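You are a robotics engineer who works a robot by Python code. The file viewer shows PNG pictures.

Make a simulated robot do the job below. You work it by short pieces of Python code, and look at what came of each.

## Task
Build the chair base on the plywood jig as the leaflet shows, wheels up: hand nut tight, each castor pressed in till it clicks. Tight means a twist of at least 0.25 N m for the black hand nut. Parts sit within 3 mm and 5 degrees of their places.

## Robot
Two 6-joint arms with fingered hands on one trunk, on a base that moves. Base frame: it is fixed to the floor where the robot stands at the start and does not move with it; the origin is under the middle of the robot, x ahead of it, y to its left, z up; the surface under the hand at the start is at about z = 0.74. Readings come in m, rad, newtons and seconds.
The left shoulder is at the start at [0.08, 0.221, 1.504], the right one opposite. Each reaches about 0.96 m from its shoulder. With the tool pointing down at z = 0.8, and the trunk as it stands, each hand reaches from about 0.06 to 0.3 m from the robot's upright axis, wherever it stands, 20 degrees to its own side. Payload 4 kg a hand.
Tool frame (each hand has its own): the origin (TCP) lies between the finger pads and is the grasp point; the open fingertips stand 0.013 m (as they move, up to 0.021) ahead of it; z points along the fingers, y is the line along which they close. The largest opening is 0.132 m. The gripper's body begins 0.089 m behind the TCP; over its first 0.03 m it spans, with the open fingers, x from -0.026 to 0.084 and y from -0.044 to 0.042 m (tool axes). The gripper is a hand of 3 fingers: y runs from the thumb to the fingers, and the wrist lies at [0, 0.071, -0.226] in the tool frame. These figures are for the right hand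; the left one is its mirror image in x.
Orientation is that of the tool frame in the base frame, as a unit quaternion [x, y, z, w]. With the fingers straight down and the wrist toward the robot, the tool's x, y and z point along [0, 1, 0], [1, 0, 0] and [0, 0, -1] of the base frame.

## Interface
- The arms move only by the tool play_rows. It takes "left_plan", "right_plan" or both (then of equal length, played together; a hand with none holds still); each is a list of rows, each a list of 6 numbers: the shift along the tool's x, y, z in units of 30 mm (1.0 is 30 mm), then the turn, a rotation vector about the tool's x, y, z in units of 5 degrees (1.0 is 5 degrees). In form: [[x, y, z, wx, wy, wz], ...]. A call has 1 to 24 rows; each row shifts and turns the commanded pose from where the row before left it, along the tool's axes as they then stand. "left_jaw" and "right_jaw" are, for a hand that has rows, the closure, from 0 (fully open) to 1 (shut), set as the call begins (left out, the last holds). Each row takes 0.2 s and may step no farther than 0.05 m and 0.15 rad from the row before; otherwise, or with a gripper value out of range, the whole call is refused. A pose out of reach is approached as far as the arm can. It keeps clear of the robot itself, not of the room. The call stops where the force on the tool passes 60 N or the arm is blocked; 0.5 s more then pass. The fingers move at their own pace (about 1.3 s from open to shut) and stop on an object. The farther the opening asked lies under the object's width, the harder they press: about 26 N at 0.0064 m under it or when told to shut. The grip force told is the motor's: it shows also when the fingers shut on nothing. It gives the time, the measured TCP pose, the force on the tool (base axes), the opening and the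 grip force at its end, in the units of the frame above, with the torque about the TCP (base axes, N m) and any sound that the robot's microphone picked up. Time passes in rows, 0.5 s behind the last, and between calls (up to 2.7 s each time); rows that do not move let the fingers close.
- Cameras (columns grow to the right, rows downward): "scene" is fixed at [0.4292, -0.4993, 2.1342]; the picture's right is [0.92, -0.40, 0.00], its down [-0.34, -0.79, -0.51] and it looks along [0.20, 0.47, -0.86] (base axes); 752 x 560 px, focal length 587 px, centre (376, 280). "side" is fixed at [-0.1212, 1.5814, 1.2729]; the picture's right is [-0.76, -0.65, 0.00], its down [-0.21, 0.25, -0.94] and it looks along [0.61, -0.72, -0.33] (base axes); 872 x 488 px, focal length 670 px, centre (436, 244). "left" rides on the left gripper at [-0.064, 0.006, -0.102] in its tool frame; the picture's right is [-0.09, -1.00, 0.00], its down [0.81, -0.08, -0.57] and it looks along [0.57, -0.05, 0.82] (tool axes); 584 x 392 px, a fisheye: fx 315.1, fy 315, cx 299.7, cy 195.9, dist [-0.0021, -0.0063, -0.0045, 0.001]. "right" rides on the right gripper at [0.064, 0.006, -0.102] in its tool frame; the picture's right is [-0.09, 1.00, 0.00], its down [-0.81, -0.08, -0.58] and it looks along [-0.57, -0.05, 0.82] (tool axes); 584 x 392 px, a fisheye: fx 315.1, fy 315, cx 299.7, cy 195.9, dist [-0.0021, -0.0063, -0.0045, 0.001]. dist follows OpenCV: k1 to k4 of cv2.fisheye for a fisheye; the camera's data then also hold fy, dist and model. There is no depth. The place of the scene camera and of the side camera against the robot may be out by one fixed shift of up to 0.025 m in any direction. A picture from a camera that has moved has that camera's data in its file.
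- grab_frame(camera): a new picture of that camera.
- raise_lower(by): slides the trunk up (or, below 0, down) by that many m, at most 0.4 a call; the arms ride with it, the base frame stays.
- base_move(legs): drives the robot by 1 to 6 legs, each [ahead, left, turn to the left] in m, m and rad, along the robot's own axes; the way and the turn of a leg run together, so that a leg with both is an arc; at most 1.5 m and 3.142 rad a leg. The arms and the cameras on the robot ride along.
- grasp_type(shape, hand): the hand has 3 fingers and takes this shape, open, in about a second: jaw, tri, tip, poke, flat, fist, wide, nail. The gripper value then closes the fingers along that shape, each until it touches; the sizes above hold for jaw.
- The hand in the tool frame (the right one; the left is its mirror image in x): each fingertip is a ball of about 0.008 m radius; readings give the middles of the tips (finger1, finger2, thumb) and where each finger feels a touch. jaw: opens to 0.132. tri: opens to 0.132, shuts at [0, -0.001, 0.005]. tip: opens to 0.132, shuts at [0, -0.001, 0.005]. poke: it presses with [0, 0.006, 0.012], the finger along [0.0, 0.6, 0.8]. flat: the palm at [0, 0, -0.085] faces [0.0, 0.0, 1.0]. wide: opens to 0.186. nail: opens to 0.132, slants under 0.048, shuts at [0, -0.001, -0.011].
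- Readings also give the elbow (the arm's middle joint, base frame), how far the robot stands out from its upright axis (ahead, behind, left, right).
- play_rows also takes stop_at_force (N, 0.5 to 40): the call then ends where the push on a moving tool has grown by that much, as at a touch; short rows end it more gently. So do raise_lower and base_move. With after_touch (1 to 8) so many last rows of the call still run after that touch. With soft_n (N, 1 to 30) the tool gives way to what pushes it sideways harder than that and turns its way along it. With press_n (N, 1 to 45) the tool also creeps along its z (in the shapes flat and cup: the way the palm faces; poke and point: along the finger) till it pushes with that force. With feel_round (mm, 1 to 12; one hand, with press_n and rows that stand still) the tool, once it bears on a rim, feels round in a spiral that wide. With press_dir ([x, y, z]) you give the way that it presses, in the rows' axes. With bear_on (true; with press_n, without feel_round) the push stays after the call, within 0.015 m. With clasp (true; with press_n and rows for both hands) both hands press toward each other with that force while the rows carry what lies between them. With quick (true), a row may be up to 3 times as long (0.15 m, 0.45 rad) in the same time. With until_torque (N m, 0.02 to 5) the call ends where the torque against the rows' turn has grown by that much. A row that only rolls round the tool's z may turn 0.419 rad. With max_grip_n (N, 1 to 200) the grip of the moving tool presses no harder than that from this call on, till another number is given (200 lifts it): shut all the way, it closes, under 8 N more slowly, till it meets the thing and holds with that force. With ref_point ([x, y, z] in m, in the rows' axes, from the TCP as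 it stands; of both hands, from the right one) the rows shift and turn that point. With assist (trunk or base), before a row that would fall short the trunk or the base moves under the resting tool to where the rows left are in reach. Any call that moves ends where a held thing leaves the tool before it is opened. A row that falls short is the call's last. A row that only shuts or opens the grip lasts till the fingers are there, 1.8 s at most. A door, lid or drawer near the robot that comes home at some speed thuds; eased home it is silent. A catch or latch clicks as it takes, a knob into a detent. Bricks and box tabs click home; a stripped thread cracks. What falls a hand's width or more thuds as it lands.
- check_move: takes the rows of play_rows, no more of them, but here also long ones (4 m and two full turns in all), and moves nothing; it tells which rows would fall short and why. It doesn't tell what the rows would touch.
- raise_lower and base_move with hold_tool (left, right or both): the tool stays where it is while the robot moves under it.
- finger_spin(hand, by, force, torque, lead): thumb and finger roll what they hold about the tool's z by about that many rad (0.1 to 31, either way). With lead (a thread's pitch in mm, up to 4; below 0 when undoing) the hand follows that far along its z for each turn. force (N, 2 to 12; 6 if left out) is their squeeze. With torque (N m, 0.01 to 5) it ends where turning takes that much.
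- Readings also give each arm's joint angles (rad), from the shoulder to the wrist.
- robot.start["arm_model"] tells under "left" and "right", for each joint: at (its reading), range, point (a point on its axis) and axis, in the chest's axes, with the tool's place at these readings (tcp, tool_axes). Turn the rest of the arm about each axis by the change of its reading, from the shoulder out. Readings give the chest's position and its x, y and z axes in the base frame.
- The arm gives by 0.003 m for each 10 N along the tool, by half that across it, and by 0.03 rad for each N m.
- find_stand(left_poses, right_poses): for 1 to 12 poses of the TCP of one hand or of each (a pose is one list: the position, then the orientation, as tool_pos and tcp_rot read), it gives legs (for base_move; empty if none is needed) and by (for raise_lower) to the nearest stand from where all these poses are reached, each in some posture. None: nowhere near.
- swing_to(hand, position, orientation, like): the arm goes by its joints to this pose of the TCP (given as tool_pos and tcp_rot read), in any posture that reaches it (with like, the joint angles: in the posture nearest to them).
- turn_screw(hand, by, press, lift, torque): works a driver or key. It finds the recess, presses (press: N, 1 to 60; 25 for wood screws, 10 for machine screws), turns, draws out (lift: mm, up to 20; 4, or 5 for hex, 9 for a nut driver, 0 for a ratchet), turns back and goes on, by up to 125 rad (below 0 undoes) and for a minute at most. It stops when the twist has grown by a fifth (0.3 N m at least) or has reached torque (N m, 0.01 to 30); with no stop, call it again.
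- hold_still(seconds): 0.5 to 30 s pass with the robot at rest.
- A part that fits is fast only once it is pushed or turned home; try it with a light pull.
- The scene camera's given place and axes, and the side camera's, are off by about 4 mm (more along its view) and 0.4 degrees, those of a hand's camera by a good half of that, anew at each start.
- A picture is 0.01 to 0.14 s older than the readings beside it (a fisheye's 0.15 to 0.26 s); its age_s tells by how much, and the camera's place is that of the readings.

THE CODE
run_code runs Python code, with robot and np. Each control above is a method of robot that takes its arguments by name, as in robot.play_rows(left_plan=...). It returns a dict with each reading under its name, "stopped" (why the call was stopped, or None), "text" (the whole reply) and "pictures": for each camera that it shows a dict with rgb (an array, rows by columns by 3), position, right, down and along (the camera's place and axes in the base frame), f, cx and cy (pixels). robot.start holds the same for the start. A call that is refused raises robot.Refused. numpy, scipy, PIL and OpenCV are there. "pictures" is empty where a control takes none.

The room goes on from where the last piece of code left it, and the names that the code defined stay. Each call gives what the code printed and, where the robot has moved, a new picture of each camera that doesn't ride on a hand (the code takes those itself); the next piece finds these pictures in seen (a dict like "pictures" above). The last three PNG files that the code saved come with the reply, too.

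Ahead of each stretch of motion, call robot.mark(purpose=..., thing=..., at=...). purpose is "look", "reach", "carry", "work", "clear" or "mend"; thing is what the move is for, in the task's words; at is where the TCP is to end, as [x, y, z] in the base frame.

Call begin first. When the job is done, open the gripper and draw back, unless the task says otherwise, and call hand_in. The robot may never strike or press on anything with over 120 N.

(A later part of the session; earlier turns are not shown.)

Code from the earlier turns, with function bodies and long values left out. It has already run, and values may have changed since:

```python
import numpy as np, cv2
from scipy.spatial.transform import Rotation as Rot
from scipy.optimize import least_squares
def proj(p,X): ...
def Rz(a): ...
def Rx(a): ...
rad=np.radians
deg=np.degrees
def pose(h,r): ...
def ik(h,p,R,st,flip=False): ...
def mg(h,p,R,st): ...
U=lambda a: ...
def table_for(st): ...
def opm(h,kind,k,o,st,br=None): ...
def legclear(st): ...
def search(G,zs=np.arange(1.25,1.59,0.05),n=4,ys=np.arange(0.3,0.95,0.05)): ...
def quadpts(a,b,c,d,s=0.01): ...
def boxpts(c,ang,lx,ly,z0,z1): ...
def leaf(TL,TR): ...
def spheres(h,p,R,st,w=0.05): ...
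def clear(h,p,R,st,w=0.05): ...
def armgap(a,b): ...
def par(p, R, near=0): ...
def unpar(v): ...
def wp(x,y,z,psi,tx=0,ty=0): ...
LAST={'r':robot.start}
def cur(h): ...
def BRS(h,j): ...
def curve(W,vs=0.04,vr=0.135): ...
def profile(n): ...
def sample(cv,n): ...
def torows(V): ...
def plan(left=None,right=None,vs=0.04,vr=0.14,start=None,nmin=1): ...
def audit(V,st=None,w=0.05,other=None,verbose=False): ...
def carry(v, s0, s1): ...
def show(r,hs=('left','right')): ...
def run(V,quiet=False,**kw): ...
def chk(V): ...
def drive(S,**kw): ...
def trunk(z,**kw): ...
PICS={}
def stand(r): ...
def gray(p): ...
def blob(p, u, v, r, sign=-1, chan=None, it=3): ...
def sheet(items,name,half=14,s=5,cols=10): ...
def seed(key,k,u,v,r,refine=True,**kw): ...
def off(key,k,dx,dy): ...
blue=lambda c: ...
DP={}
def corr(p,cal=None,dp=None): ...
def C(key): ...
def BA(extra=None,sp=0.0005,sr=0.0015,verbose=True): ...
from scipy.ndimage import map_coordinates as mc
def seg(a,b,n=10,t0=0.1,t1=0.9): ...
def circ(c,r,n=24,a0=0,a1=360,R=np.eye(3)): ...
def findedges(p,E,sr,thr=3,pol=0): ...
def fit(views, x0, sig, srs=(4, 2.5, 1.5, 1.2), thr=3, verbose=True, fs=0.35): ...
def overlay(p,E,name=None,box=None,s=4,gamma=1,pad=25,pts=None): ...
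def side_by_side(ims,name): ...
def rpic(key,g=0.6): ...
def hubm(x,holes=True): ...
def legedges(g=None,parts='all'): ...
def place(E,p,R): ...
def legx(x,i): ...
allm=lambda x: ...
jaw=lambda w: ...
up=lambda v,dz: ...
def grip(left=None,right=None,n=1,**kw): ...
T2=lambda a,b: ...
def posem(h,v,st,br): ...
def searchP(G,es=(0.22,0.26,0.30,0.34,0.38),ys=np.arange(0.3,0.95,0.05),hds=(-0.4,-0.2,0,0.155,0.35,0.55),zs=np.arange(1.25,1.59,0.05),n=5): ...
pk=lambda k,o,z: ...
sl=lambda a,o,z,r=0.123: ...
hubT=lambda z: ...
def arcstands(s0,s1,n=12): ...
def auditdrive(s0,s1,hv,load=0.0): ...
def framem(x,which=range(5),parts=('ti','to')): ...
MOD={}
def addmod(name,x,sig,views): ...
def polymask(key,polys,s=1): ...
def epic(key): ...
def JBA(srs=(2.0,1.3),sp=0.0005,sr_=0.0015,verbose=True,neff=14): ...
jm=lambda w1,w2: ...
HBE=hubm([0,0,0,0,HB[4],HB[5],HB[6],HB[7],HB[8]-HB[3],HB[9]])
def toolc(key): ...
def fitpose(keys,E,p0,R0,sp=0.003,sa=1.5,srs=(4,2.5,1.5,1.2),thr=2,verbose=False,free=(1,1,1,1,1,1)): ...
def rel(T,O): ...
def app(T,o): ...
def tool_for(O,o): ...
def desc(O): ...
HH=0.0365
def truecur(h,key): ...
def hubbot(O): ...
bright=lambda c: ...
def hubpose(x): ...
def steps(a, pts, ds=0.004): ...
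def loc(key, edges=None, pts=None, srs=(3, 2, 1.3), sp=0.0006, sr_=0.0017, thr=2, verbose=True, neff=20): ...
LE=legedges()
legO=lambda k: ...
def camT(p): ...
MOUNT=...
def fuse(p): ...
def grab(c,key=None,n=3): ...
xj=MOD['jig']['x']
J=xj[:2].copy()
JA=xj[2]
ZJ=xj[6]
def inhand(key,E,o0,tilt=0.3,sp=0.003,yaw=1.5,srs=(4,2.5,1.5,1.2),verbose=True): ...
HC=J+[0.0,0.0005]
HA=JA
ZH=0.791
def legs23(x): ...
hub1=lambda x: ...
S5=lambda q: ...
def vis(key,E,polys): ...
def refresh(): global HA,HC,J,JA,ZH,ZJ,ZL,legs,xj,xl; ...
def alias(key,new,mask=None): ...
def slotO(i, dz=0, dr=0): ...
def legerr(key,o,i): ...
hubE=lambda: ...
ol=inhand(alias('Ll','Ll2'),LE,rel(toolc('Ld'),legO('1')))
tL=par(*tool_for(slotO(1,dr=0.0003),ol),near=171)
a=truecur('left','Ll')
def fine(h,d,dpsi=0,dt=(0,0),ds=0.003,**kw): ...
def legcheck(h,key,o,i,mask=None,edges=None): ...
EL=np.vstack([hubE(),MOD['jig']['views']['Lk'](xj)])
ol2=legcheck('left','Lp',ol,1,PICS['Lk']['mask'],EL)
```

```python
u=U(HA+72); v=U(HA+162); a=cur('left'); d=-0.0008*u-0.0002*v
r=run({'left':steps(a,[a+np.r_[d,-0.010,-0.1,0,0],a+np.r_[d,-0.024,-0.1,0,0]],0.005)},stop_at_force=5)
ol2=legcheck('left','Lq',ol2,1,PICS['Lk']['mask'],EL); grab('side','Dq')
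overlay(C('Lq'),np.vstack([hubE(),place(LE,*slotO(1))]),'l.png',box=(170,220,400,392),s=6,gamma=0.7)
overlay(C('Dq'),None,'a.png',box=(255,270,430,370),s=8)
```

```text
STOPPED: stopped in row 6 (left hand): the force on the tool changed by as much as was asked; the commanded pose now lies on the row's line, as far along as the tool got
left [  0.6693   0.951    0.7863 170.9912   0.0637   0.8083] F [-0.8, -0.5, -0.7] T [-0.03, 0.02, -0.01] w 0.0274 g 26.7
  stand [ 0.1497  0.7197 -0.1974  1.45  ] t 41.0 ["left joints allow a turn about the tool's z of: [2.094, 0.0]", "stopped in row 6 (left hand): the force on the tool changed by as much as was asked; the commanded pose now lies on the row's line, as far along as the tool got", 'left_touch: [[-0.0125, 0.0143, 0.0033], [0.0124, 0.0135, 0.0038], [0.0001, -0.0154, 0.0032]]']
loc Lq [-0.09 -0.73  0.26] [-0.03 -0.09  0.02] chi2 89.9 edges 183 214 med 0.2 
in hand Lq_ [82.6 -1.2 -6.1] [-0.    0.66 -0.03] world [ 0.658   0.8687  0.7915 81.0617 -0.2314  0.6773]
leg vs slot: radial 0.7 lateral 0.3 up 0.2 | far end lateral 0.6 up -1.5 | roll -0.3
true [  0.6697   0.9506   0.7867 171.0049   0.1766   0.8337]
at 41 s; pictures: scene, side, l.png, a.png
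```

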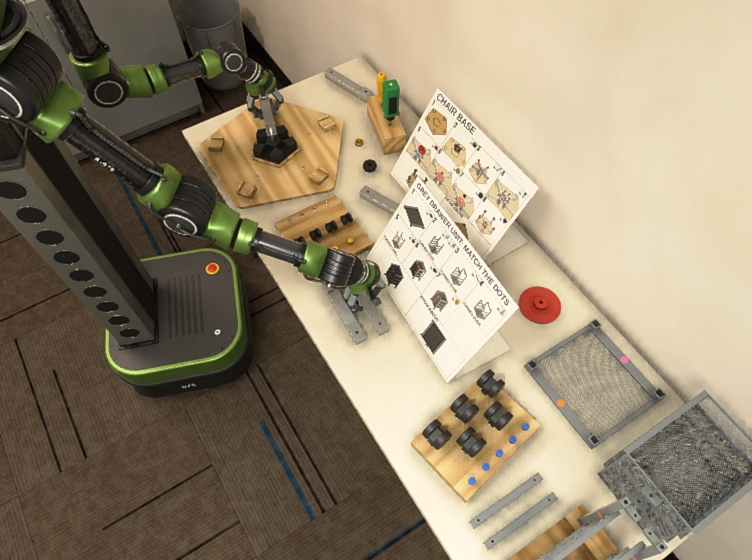

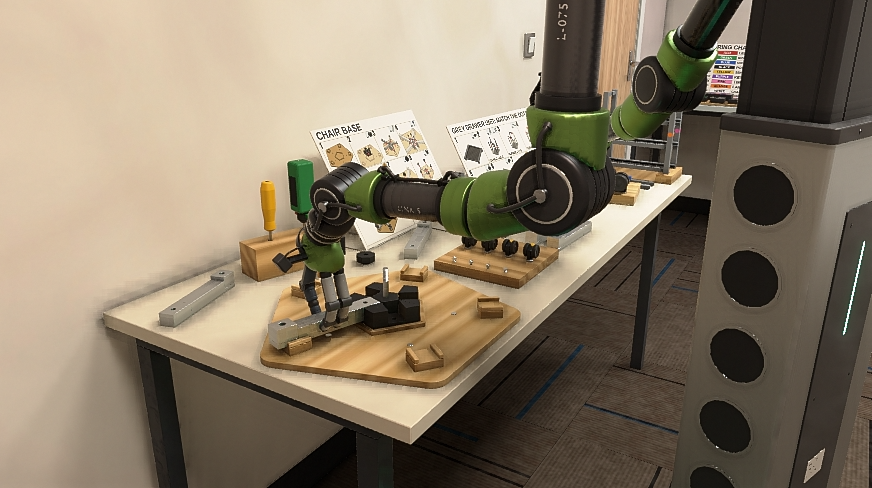

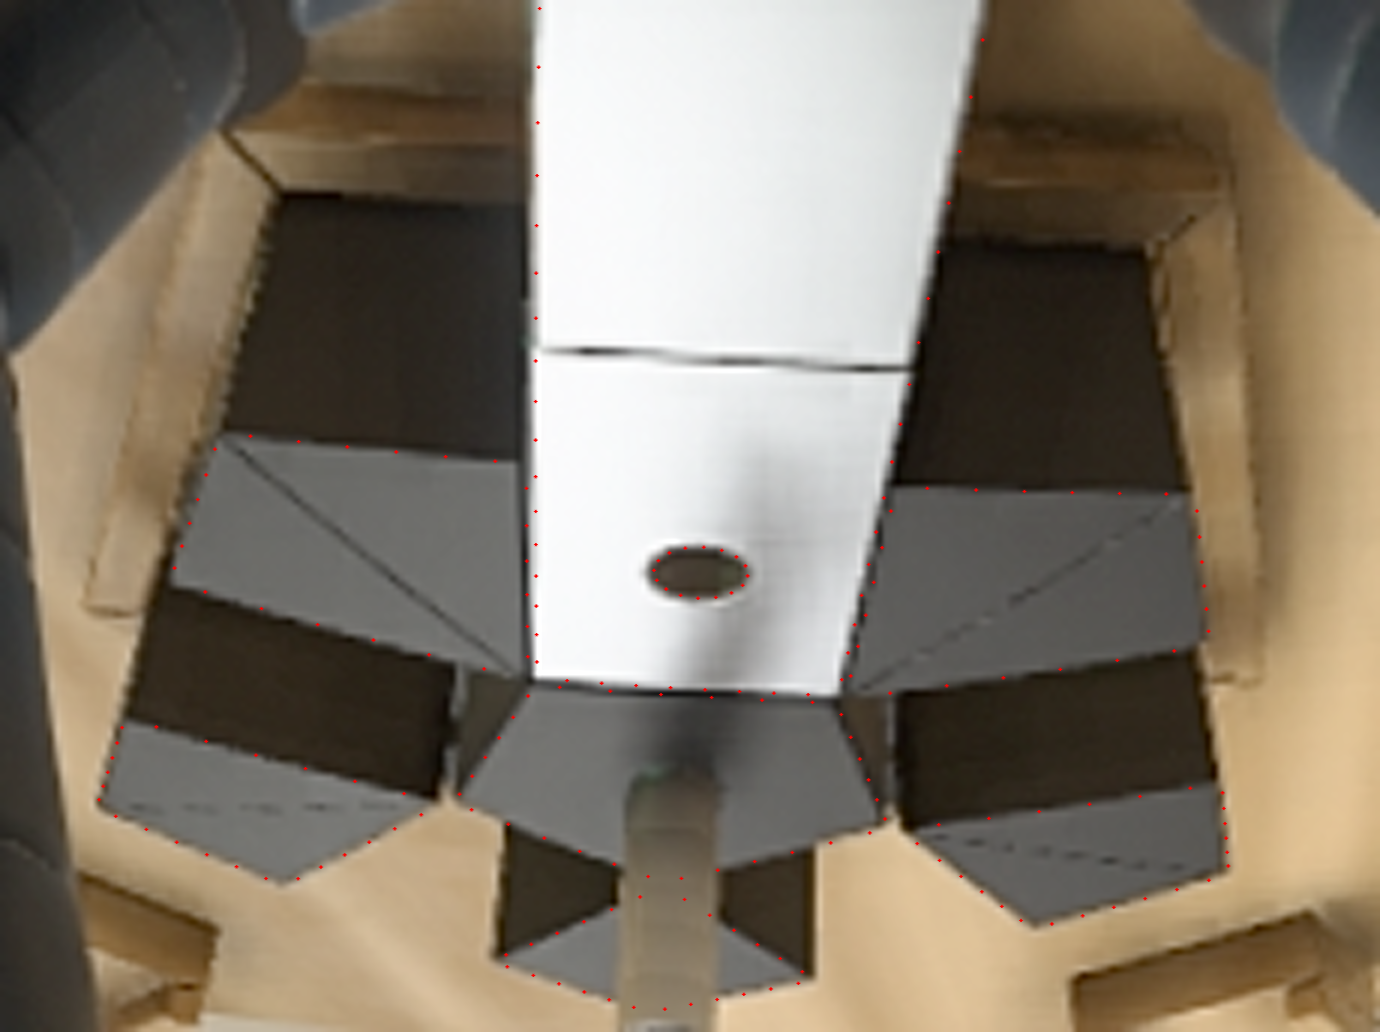

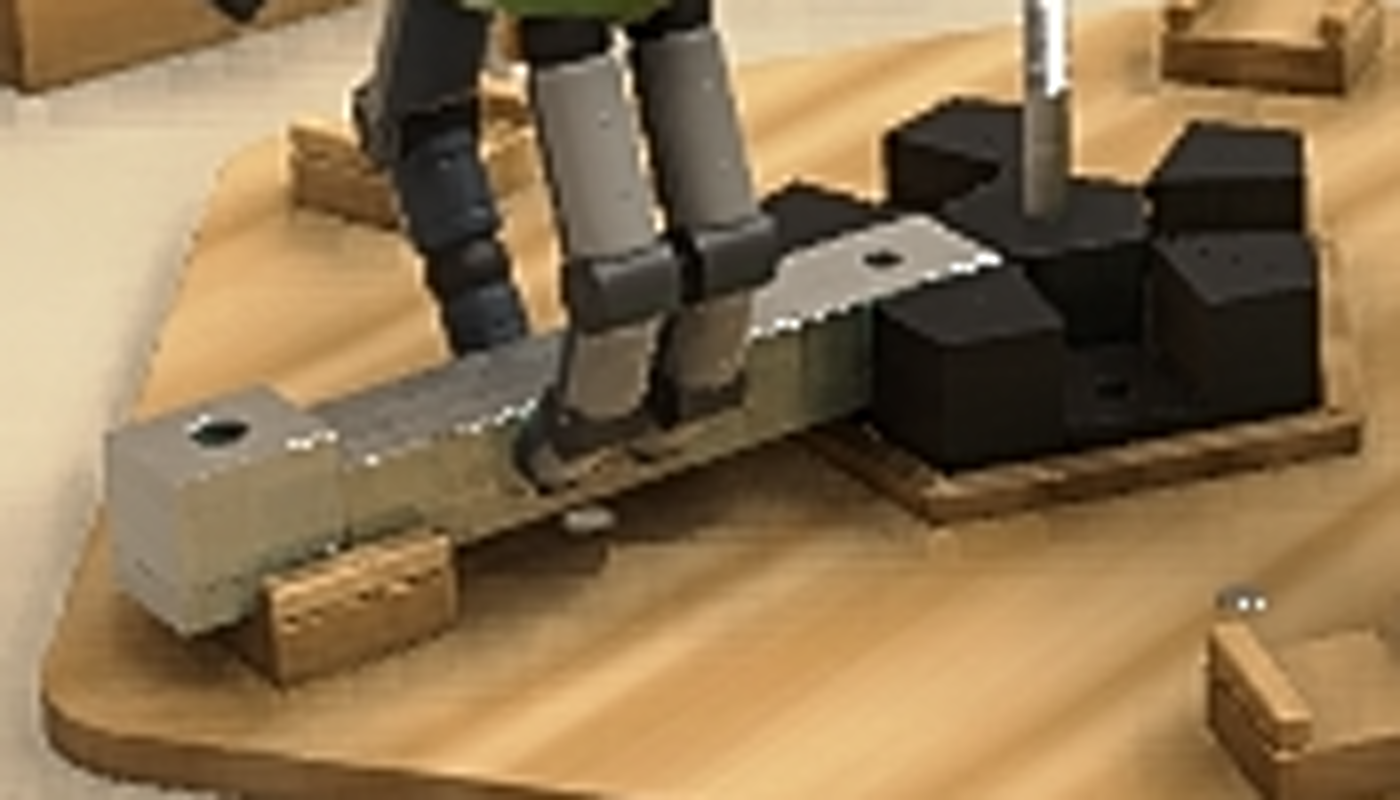

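```python
# seam line across the leg's top: a thin dark line, found from its darkest point
def darkline(key,O,x0,wid=0.004):
    p=C(key); g=gray(p); out=[]
    for y in np.linspace(-0.011,0.011,12):
        xs=np.linspace(x0-wid,x0+wid,161); X=np.c_[xs,0*xs+y,0*xs]@O[1].T+O[0]; uv=proj(p,X)
        pr=mc(g,[uv[:,1]-0.5,uv[:,0]-0.5],order=3); out.append(xs[pr.argmin()])
    return np.median(out),np.std(out)
print([darkline(k,legO(n),0.029) for k,n in (('Ld','1'),('Lc','1'),('Lc','2'),('Rk','3'),('Rk','2'),('Rc','3'))])
o3=rel(toolc('Rm'),legO('3')); print(o3[0]); 
orr=inhand('Rm',LE,o3,tilt=0.2,srs=(7,4,2,1.3)); print(darkline('Rm',app(toolc('Rm'),orr),0.029))
tR=par(*tool_for(slotO(2,dr=0.0003),orr),near=-117); print(tR)
a=cur('right'); aL=cur('left'); obsL=wp(0.70,0.995,0.875,160)
Vr=plan(right=[up(a,0.05),wp(0.675,0.27,0.868,-168),wp(0.57,0.62,0.875,-138),up(tR,0.075)+[-0.004,-0.03,0,-2,0,0],up(tR,0.034)],vs=0.042)['right']
Vl=sample(curve([aL,up(aL,0.04),obsL]),10); Vl=np.vstack([Vl[:1]]*2+[Vl]); Vl=np.vstack([Vl]+[Vl[-1:]]*(len(Vr)-len(Vl)))
V={'left':Vl,'right':Vr}; audit(V); print(Vr[:,:4].round(3))
```

```text
[(np.float64(0.029950000000000004), np.float64(0.00024776781245530835)), (np.float64(0.030100000000000002), np.float64(0.00024787289529559786)), (np.float64(0.029975), np.float64(0.00025532522833089205)), (np.float64(0.03045), np.float64(5.5746200667748156e-05)), (np.float64(0.030525000000000004), np.float64(0.00011902380714238119)), (np.float64(0.029650000000000003), np.float64(0.0012997328785391083))]
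[ 0.0793 -0.0004 -0.0057]
in hand Rm [81.1  0.8 -6.9] [-0.28 -0.42  0.19] world [ 0.7071  0.1301  0.7659 97.4347 -0.223  -0.4552]
(np.float64(0.030875), np.float64(6.871842709362719e-05))
[   0.5408    0.8826    0.7835 -116.7685    0.433    -0.5804]
left: 21 rows, joint margin 0.19 (row 6, joint 5), max step 0.07, clear 0.259 holder (row 12), end q [ 0.46 -0.02  1.79  0.41 -1.21  2.49]
right: 21 rows, joint margin 0.21 (row 19, joint 5), max step 0.21, clear 0.031 leafD (row 0), end q [-1.    0.23  1.33  0.23 -0.9   2.75]
   arm gap 0.055 (row 21)
[[   0.698    0.21     0.758 -172.782]
 [   0.698    0.21     0.773 -172.782]
 [   0.698    0.21     0.804 -172.782]
 [   0.692    0.226    0.841 -171.542]
 [   0.68     0.257    0.865 -169.039]
 [   0.666    0.296    0.869 -165.869]
 [   0.652    0.335    0.871 -162.564]
 [   0.639    0.374    0.872 -159.198]
 [   0.626    0.414    0.873 -155.791]
 [   0.613    0.453    0.874 -152.355]
 [   0.601    0.493    0.874 -148.902]
 [   0.59     0.533    0.875 -145.441]
 [   0.58     0.573    0.875 -141.981]
 [   0.571    0.614    0.875 -138.535]
 [   0.564    0.654    0.875 -135.083]
 [   0.556    0.695    0.874 -131.598]
 [   0.549    0.736    0.872 -128.119]
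 [   0.543    0.777    0.869 -124.685]
 [   0.539    0.818    0.865 -121.364]
 [   0.537    0.858    0.856 -118.368]
 [   0.539    0.876    0.83  -117.192]
 [   0.541    0.883    0.818 -116.769]]
at 41 s; pictures: none, as the robot has not moved
```

```python
_fe=findedges
def findedges(p,E,sr,thr=3,pol=0):
    q,n,ok=_fe(p,E,sr,thr,pol); ln=np.linalg.norm(E[:,3:],axis=1)>1.5
    if ln.any():
        uv=proj(p,E[ln,:3]); nn=n[ln]; t=np.c_[-nn[:,1],nn[:,0]]; s=np.arange(-sr-3,sr+3.01,0.1); g=gray(p); pr=0
        for o in(-2,-1,0,1,2):
            w=uv[:,None]+nn[:,None]*s[None,:,None]+o*t[:,None]; pr=pr+mc(g,[w[...,1]-0.5,w[...,0]-0.5],order=1,mode='nearest')/5
        pr=cv2.GaussianBlur(pr.astype(np.float32),(0,1),sigmaX=4); v=(pr[:,:-50]+pr[:,50:])/2-pr[:,25:-25]; i=v.argmax(1)
        q[ln]=uv+nn*s[25:-25][i][:,None]; H,W=g.shape
        k=(v.max(1)>3)&(i>0)&(i<v.shape[1]-1)&(uv[:,0]>3)&(uv[:,0]<W-3)&(uv[:,1]>3)&(uv[:,1]<H-3)
        if p.get('mask') is not None: k&=p['mask'][np.clip(uv[:,1].astype(int),0,H-1),np.clip(uv[:,0].astype(int),0,W-1)]==0
        ok[ln]=k
    return q,n,ok
sm=seg([0.030,-0.013,0],[0.030,0.013,0],12); sm[:,3:]*=2; LE=np.vstack([legedges(),sm])
orr=inhand('Rm',LE,o3,tilt=0.2,srs=(7,4,2,1.3))
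tR=par(*tool_for(slotO(2,dr=0.0003),orr),near=-117)
Vr=plan(right=[up(a,0.05),wp(0.675,0.27,0.868,-168),wp(0.565,0.62,0.875,-138),up(tR,0.075)+[-0.012,-0.025,0,-2,0,0],up(tR,0.05)+[-0.001,0,0,0,0,0],up(tR,0.033)],vs=0.042)['right']
Vl=sample(curve([aL,up(aL,0.04),obsL]),10); Vl=np.vstack([Vl[:1]]*2+[Vl]); Vl=np.vstack([Vl]+[Vl[-1:]]*(len(Vr)-len(Vl)))
V={'left':Vl,'right':Vr}; audit(V); chk(V)
robot.mark(purpose='carry',thing='second leg (left hand lets go of the first)',at=tR[:3].tolist())
r=run(V,left_jaw=jaw(0.05)); print(up(tR,0.033))
grab('left','Lr');grab('right','Rr');grab('side','Dr')
overlay(C('Lr'),np.vstack([hubE(),place(LE,*slotO(1)),place(LE,*app(toolc('Rr'),orr))]),'l.png',box=(130,130,440,392),s=4.5,gamma=0.7)
overlay(C('Rr'),np.vstack([hubE(),framem(xj),place(LE,*slotO(1)),place(LE,*app(toolc('Rr'),orr))]),'r.png',box=(0,0,584,392),s=2.6,gamma=0.8)
```

```text
in hand Rm [80.2  0.8 -6.8] [-0.22 -0.25  0.18] world [ 0.707   0.131   0.7658 97.4232 -0.1822 -0.2762]
left: 22 rows, joint margin 0.19 (row 6, joint 5), max step 0.07, clear 0.259 holder (row 12), end q [ 0.46 -0.02  1.79  0.41 -1.21  2.49]
right: 22 rows, joint margin 0.19 (row 19, joint 5), max step 0.20, clear 0.031 leafD (row 0), end q [-1.    0.23  1.32  0.24 -0.9   2.75]
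   arm gap 0.053 (row 21)
every row is in reach
left fingertips at the last pose, as now bent (base frame): [[0.687, 1.013, 0.871], [0.679, 0.99, 0.871], [0.721, 0.987, 0.872]]
right fingertips at the last pose, as now bent (base frame): [[0.541, 0.86, 0.812], [0.519, 0.87, 0.812], [0.548, 0.902, 0.814]]
left [  0.7005   0.9945   0.875  159.9559  -0.1879  -0.1314] F [-0.3, 0.5, 0.6] T [-0.01, 0.0, -0.01] w 0.0511 g 0.1
right [   0.5389    0.8855    0.8195 -116.7107    0.0056   -0.4724] F [0.5, 0.5, -1.9] T [-0.02, -0.01, 0.02] w 0.0266 g 26.1
  stand [ 0.1486  0.7231 -0.1974  1.4497] t 46.8 ["left joints allow a turn about the tool's z of: [1.396, -0.349]", "right joints allow a turn about the tool's z of: [0.175, -2.443]", 'right_touch: [[0.0114, 0.0135, 0.0042], [-0.0115, 0.0143, 0.0038], [0.0007, -0.0152, 0.0038]]']
[   0.5415    0.8821    0.8169 -116.7577    0.3077   -0.4462]
at 47 s; pictures: scene, side, l.png, r.png
```

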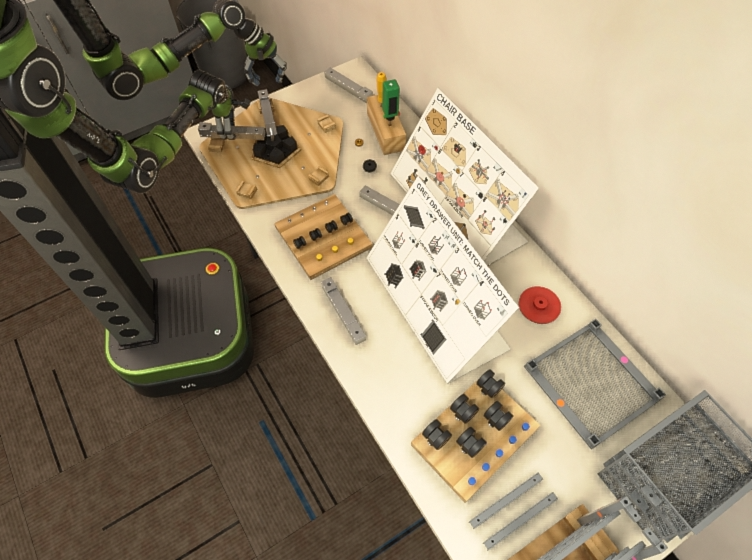

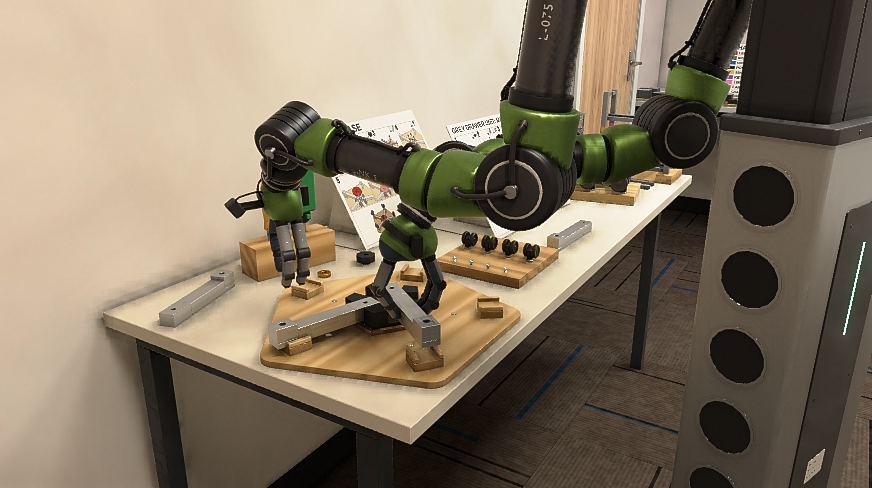

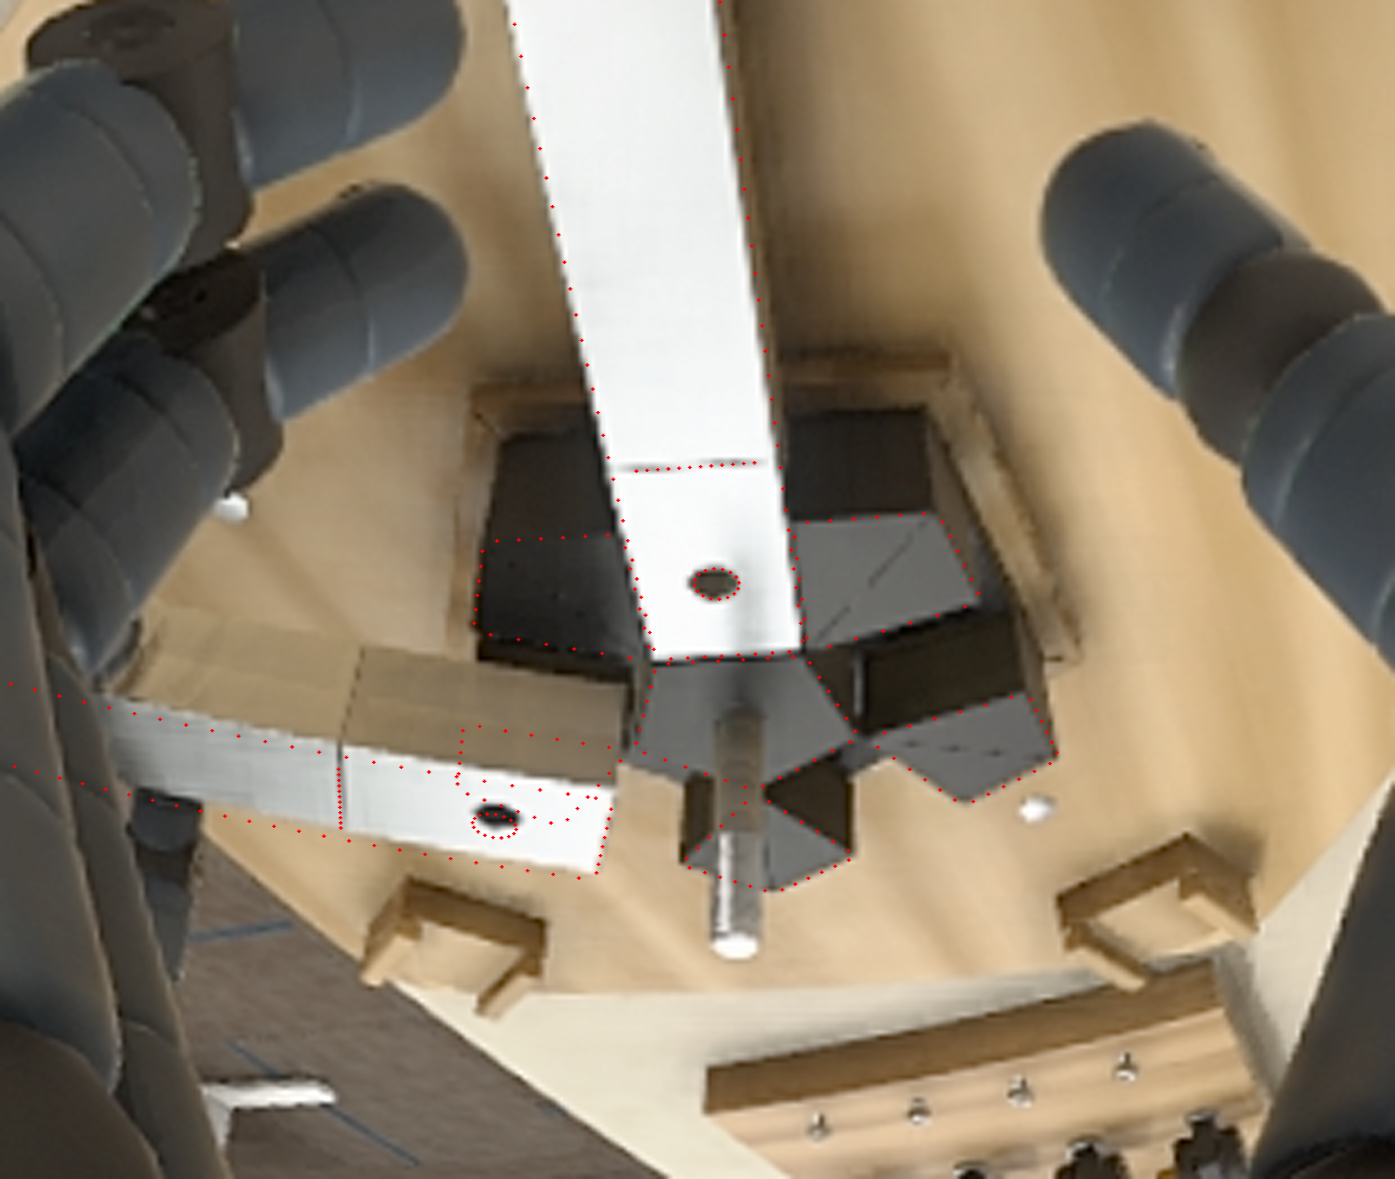

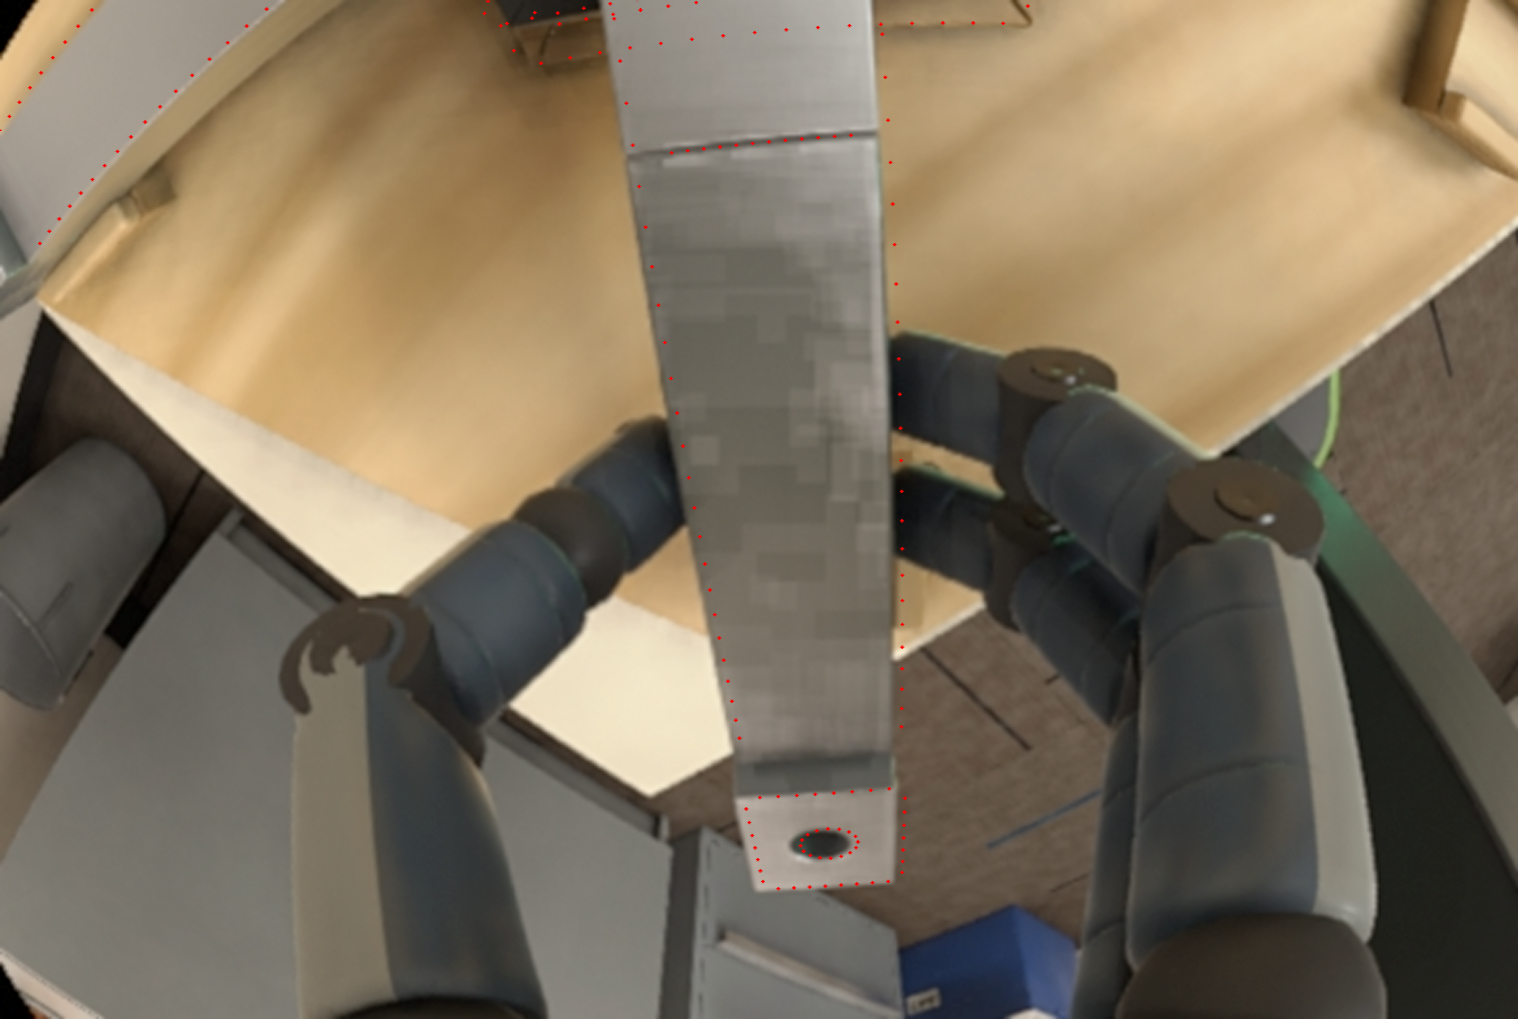

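```python
FW=np.array([0.0,0.027,0.049,0.078,0.097,0.132])
FT=np.array([[(580,360),(505,415),(335,495),(325,784)],[(510,360),(442,418),(275,505),(320,784)],[(444,358),(377,420),(214,515),(315,784)],[(372,372),(335,425),(208,535),(310,784)],[(338,375),(298,428),(195,545),(310,784)],[(278,380),(268,412),(215,530),(310,784)]],float)
F1=np.array([[(630,295),(745,300),(890,390),(945,784)],[(705,290),(817,298),(958,400),(960,784)],[(765,283),(875,290),(1015,400),(975,784)],[(855,282),(945,303),(1052,415),(990,784)],[(892,283),(970,305),(1063,425),(990,784)],[(958,280),(998,305),(1050,420),(990,784)]],float)
F2=np.array([[(635,395),(740,428),(850,520),(930,784)],[(705,392),(800,425),(900,520),(930,784)],[(760,380),(845,415),(945,520),(930,784)],[(845,392),(905,420),(980,520),(930,784)],[(878,378),(935,420),(990,520),(930,784)],[(938,372),(950,410),(985,520),(930,784)]],float)
def fingermask(h,w,grow=10):
    m=np.zeros((784,1168),np.uint8)
    for F,rs in ((FT,(40,47,66,108)),(F1,(42,50,66,118)),(F2,(38,42,55,95))):
        Q=np.array([[np.interp(w,FW,F[:,j,k]) for k in(0,1)] for j in range(4)])
        if h=='left': Q[:,0]=1199-Q[:,0]; Q[:,1]-=6
        for j in range(3):
            for t in np.linspace(0,1,25): cv2.circle(m,tuple((Q[j]*(1-t)+Q[j+1]*t).round().astype(int).tolist()),int(rs[j]*(1-t)+rs[j+1]*t+grow),1,-1)
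    return m[::2,::2].copy()
def prism(poly,z0,z1,O=(np.zeros(3),np.eye(3))):
    poly=np.array(poly,float); c=poly.mean(0); N=[[0,0,1],[0,0,-1]]; D=[z1,-z0]
    for a,b in zip(poly,np.roll(poly,-1,0)):
        n=np.array([b[1]-a[1],a[0]-b[0]]); n/=np.linalg.norm(n); n*=np.sign(n@(a-c)); N.append([*n,0]); D.append(n@a)
    N=np.array(N,float)@O[1].T; return N,np.array(D)+N@O[0]
rect=lambda x0,x1,w:[(x0,-w),(x1,-w),(x1,w),(x0,w)]
ngon=lambda r,n=12,c=(0,0):[np.array(c)+r*U(360/n*i) for i in range(n)]
def hidden(p,E,solids,eps=0.0004):
    o=np.array(p['position']); d=E[:,:3]-o; hid=np.zeros(len(E),bool)
    for N,D in solids:
        a=d@N.T; b=(D-eps-N@o)[None]; t=b/np.where(np.abs(a)<1e-12,1e-12,a)
        t0=np.where(a<0,t,-9).max(1); t1=np.where(a>=0,t,9).min(1); hid|=(np.maximum(t0,0)<np.minimum(t1,1))
    return hid|(d@p['along']<0.0)
LH=0.024
def legsolids(O,g=0): return [prism(rect(-0.021-g,0.1747+g,0.015+g),-LH-g,g,O),prism(rect(0.139-g,0.1747+g,0.015+g),0,0.008+g,O)]
LEB=np.vstack([seg([-0.021,k*0.0149,-LH],[0.1747,k*0.0149,-LH],24,0.03,0.97) for k in(1,-1)]+[seg([x,k*0.0149,-LH],[x,k*0.0149,z],5,0.2,0.8) for k in(1,-1) for x,z in((-0.021,0),(0.1747,0.008))])
def hubsolids():
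    O=(np.r_[HC,ZH],Rz(rad(HA))); S=[prism(ngon(0.0053,10),0,0.051,O),prism([0.021/np.cos(rad(36))*U(36+72*i) for i in range(5)],-HH,0,O),prism([0.0578/np.cos(rad(36))*U(36+72*i) for i in range(5)],-HH,-0.0237,O)]
    for i in range(5):
        a=72*i; S.append(prism([0.0156/np.sin(rad(36))*U(a+36),0.0578*U(a)+0.0156*U(a+90),0.0578/np.cos(rad(36))*U(a+36),0.0578*U(a+72)-0.0156*U(a+162)],-HH,0,O))
        t=np.tan(rad(36)); S.append(prism([J+r_*U(JA+a)+s*r_*t*U(JA+a+90) for r_,s in((xj[4],1),(xj[5],1),(xj[5],-1),(xj[4],-1))],ZJ,xj[3]))
    return S
PLACED={1:slotO(1,dr=0.0005)}; EXTRA_S=[]; EXTRA_E=[]
def world():
    E=[place(HBE,np.r_[HC,ZH],Rz(rad(HA))),framem(xj,parts=('ti','to','bo'))]+[place(LE,*O) for O in PLACED.values()]+EXTRA_E
    return np.vstack(E),hubsolids()+sum([legsolids(O) for O in PLACED.values()],[])+EXTRA_S
def shot(h,key,w=None):
    p=grab(h,key); DP[key]=np.zeros(6)
    if h in MOUNT: p['mask']=fingermask(h,LAST['r'][h+'_gripper_width'] if w is None else w); p['tips']=np.array(LAST['r'][h+'_fingertips'])
    return p
def multi(keys,Em,O0,solids=None,sig=(0.003,0.003,0.003,0.3,0.3,1),srs=(6,3.5,2,1.3),sp=0.0008,sr_=0.0015,neff=40,occl=None,verbose=True,wd=None):
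    # one moving part (edges Em) and the hand pictures' true places, against the known scene
    Ew,Sw=wd or world(); hp=[k for k in keys if PICS[k]['cam'] in MOUNT]; sg=np.r_[sig,np.tile(np.r_[[sp]*3,[sr_]*3],len(hp))]; y=np.zeros(len(sg))
    rob=lambda e,c:np.sign(e)*c*np.sqrt(np.log1p((e/c)**2))
    un=lambda y:((O0[0]+(y*sg)[:3],Rot.from_rotvec(rad((y*sg)[3:6])).as_matrix()@O0[1]),{k:(y*sg)[6+6*i:12+6*i] for i,k in enumerate(hp)})
    for sr in srs:
        O,dp=un(y); DP.update(dp); M=[]; Sm=solids(O) if solids else []; Sg=solids(O,0.0012) if solids else []
        for k in keys:
            p=epic(k); oc=(occl or {}).get(k,[])
            a=Ew[~hidden(p,Ew,Sw+Sg+oc)]; b=Em[~hidden(p,place(Em,*O),Sw+Sm+oc)] if Em is not None else None
            for E,mv in ((a,0),(b,1)):
                if E is None or len(E)==0 or (not mv and k not in hp): continue
                q,n,ok=findedges(p,place(E,*O) if mv else E,sr if k in hp else min(sr,2),2.0)
                if ok.any(): M.append((k,mv,E[ok],q[ok],n[ok],np.sqrt(min(1,(neff if k in hp else 6)/ok.sum()))))
        def res(y,parts=False):
            O,dp=un(y); R=[y]
            for k,mv,E,q,n,w in M:
                e=((proj(corr(PICS[k],dp=dp.get(k)),(place(E,*O) if mv else E)[:,:3])-q)*n).sum(1); R.append(e if parts else w*rob(e/(0.25*max(1,sr/1.3)),2))
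            return R if parts else np.concatenate(R)
        s=least_squares(res,y); y=s.x
    O,dp=un(y); DP.update(dp); sd=np.sqrt(np.diag(np.linalg.inv(s.jac.T@s.jac)))*sg
    if verbose: print('multi',desc(O),'sd',(sd[:3]*1e3).round(2),sd[3:6].round(2),{k:(v[:3]*1e3).round(1).tolist() for k,v in dp.items()},[(m[0],m[1],len(e),round(float(np.median(np.abs(e))),2)) for m,e in zip(M,res(y,True)[1:])])
    return O
def show3(key,Em=None,O=None,solids=None,name=None,**kw):
    Ew,Sw=world(); p=C(key); Sm=solids(O) if solids else []; E=Ew[~hidden(p,Ew,Sw+Sm)]
    if Em is not None: b=place(Em,*O); E=np.vstack([E,b[~hidden(p,b,Sw+Sm)]])
    if p.get('mask') is not None:
        uv=proj(p,E[:,:3]); E=E[p['mask'][np.clip(uv[:,1].astype(int),0,391),np.clip(uv[:,0].astype(int),0,583)]==0]
    return overlay(p,E,name,**kw)
def slerr(O,i):
    e=rel(slotO(i),O); f=e[0]+e[1]@[0.157,0,0]; print('leg vs slot: radial %.1f lateral %.1f up %.1f | far end lateral %.1f up %.1f | roll %.1f'%(*e[0]*1e3,f[1]*1e3,f[2]*1e3,deg(e[1][2,1]))); return e
PICS['Lr']['mask']=fingermask('left',0.051); PICS['Rr']['mask']=fingermask('right',0.027)
LEA=np.vstack([LE,LEB])
PLACED.clear(); PLACED[1]=multi(['Lr'],LE,slotO(1),legsolids,sig=(0.001,0.001,0.0003,0.05,0.05,0.3),occl={'Lr':legsolids(app(toolc('Rr'),orr),0.002)}); slerr(PLACED[1],1)
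orr=inhand('Rr',LE,orr,tilt=0.2,srs=(7,4,2,1.3))
O=multi(['Lr','Rr','Dr'],LEA,app(toolc('Rr'),orr),legsolids); slerr(O,2); orr=rel(toolc('Rr'),O); print(orr[0])
show3('Lr',LEA,O,legsolids,'l.png',box=(130,190,400,370),s=5,gamma=0.7); show3('Rr',LEA,O,legsolids,'r.png',box=(0,0,584,392),s=2.6); show3('Dr',LEA,O,legsolids,'a.png',box=(255,270,460,380),s=7)
```

```text
multi [ 0.6582  0.8686  0.7916 81.0146  0.0013  0.0294] sd [0.12 0.2  0.2 ] [0.05 0.05 0.08] {'Lr': [0.5, -0.0, 0.3]} [('Lr', 0, 200, 0.22), ('Lr', 1, 142, 0.28)]
leg vs slot: radial 0.6 lateral 0.1 up 0.3 | far end lateral 0.3 up 0.2 | roll -0.0
in hand Rr [80.1 -0.6 -5.7] [-0.05 -0.45 -0.19] world [  0.6099   0.8493   0.8255 153.1459   0.6047  -0.3015]
multi [  0.6112   0.8503   0.826  152.9684   0.5189  -0.2284] sd [0.09 0.13 0.15] [0.17 0.1  0.05] {'Lr': [0.6, 0.0, 0.3], 'Rr': [1.4, 1.3, 0.1]} [('Lr', 0, 354, 0.26), ('Lr', 1, 83, 0.22), ('Rr', 0, 46, 0.13), ('Rr', 1, 92, 0.24), ('Dr', 1, 153, 0.38)]
leg vs slot: radial 3.9 lateral -3.7 up 34.7 | far end lateral -4.7 up 36.2 | roll 0.0
[ 0.0802 -0.0004 -0.0062]
at 47 s; pictures: l.png, r.png, a.png
```

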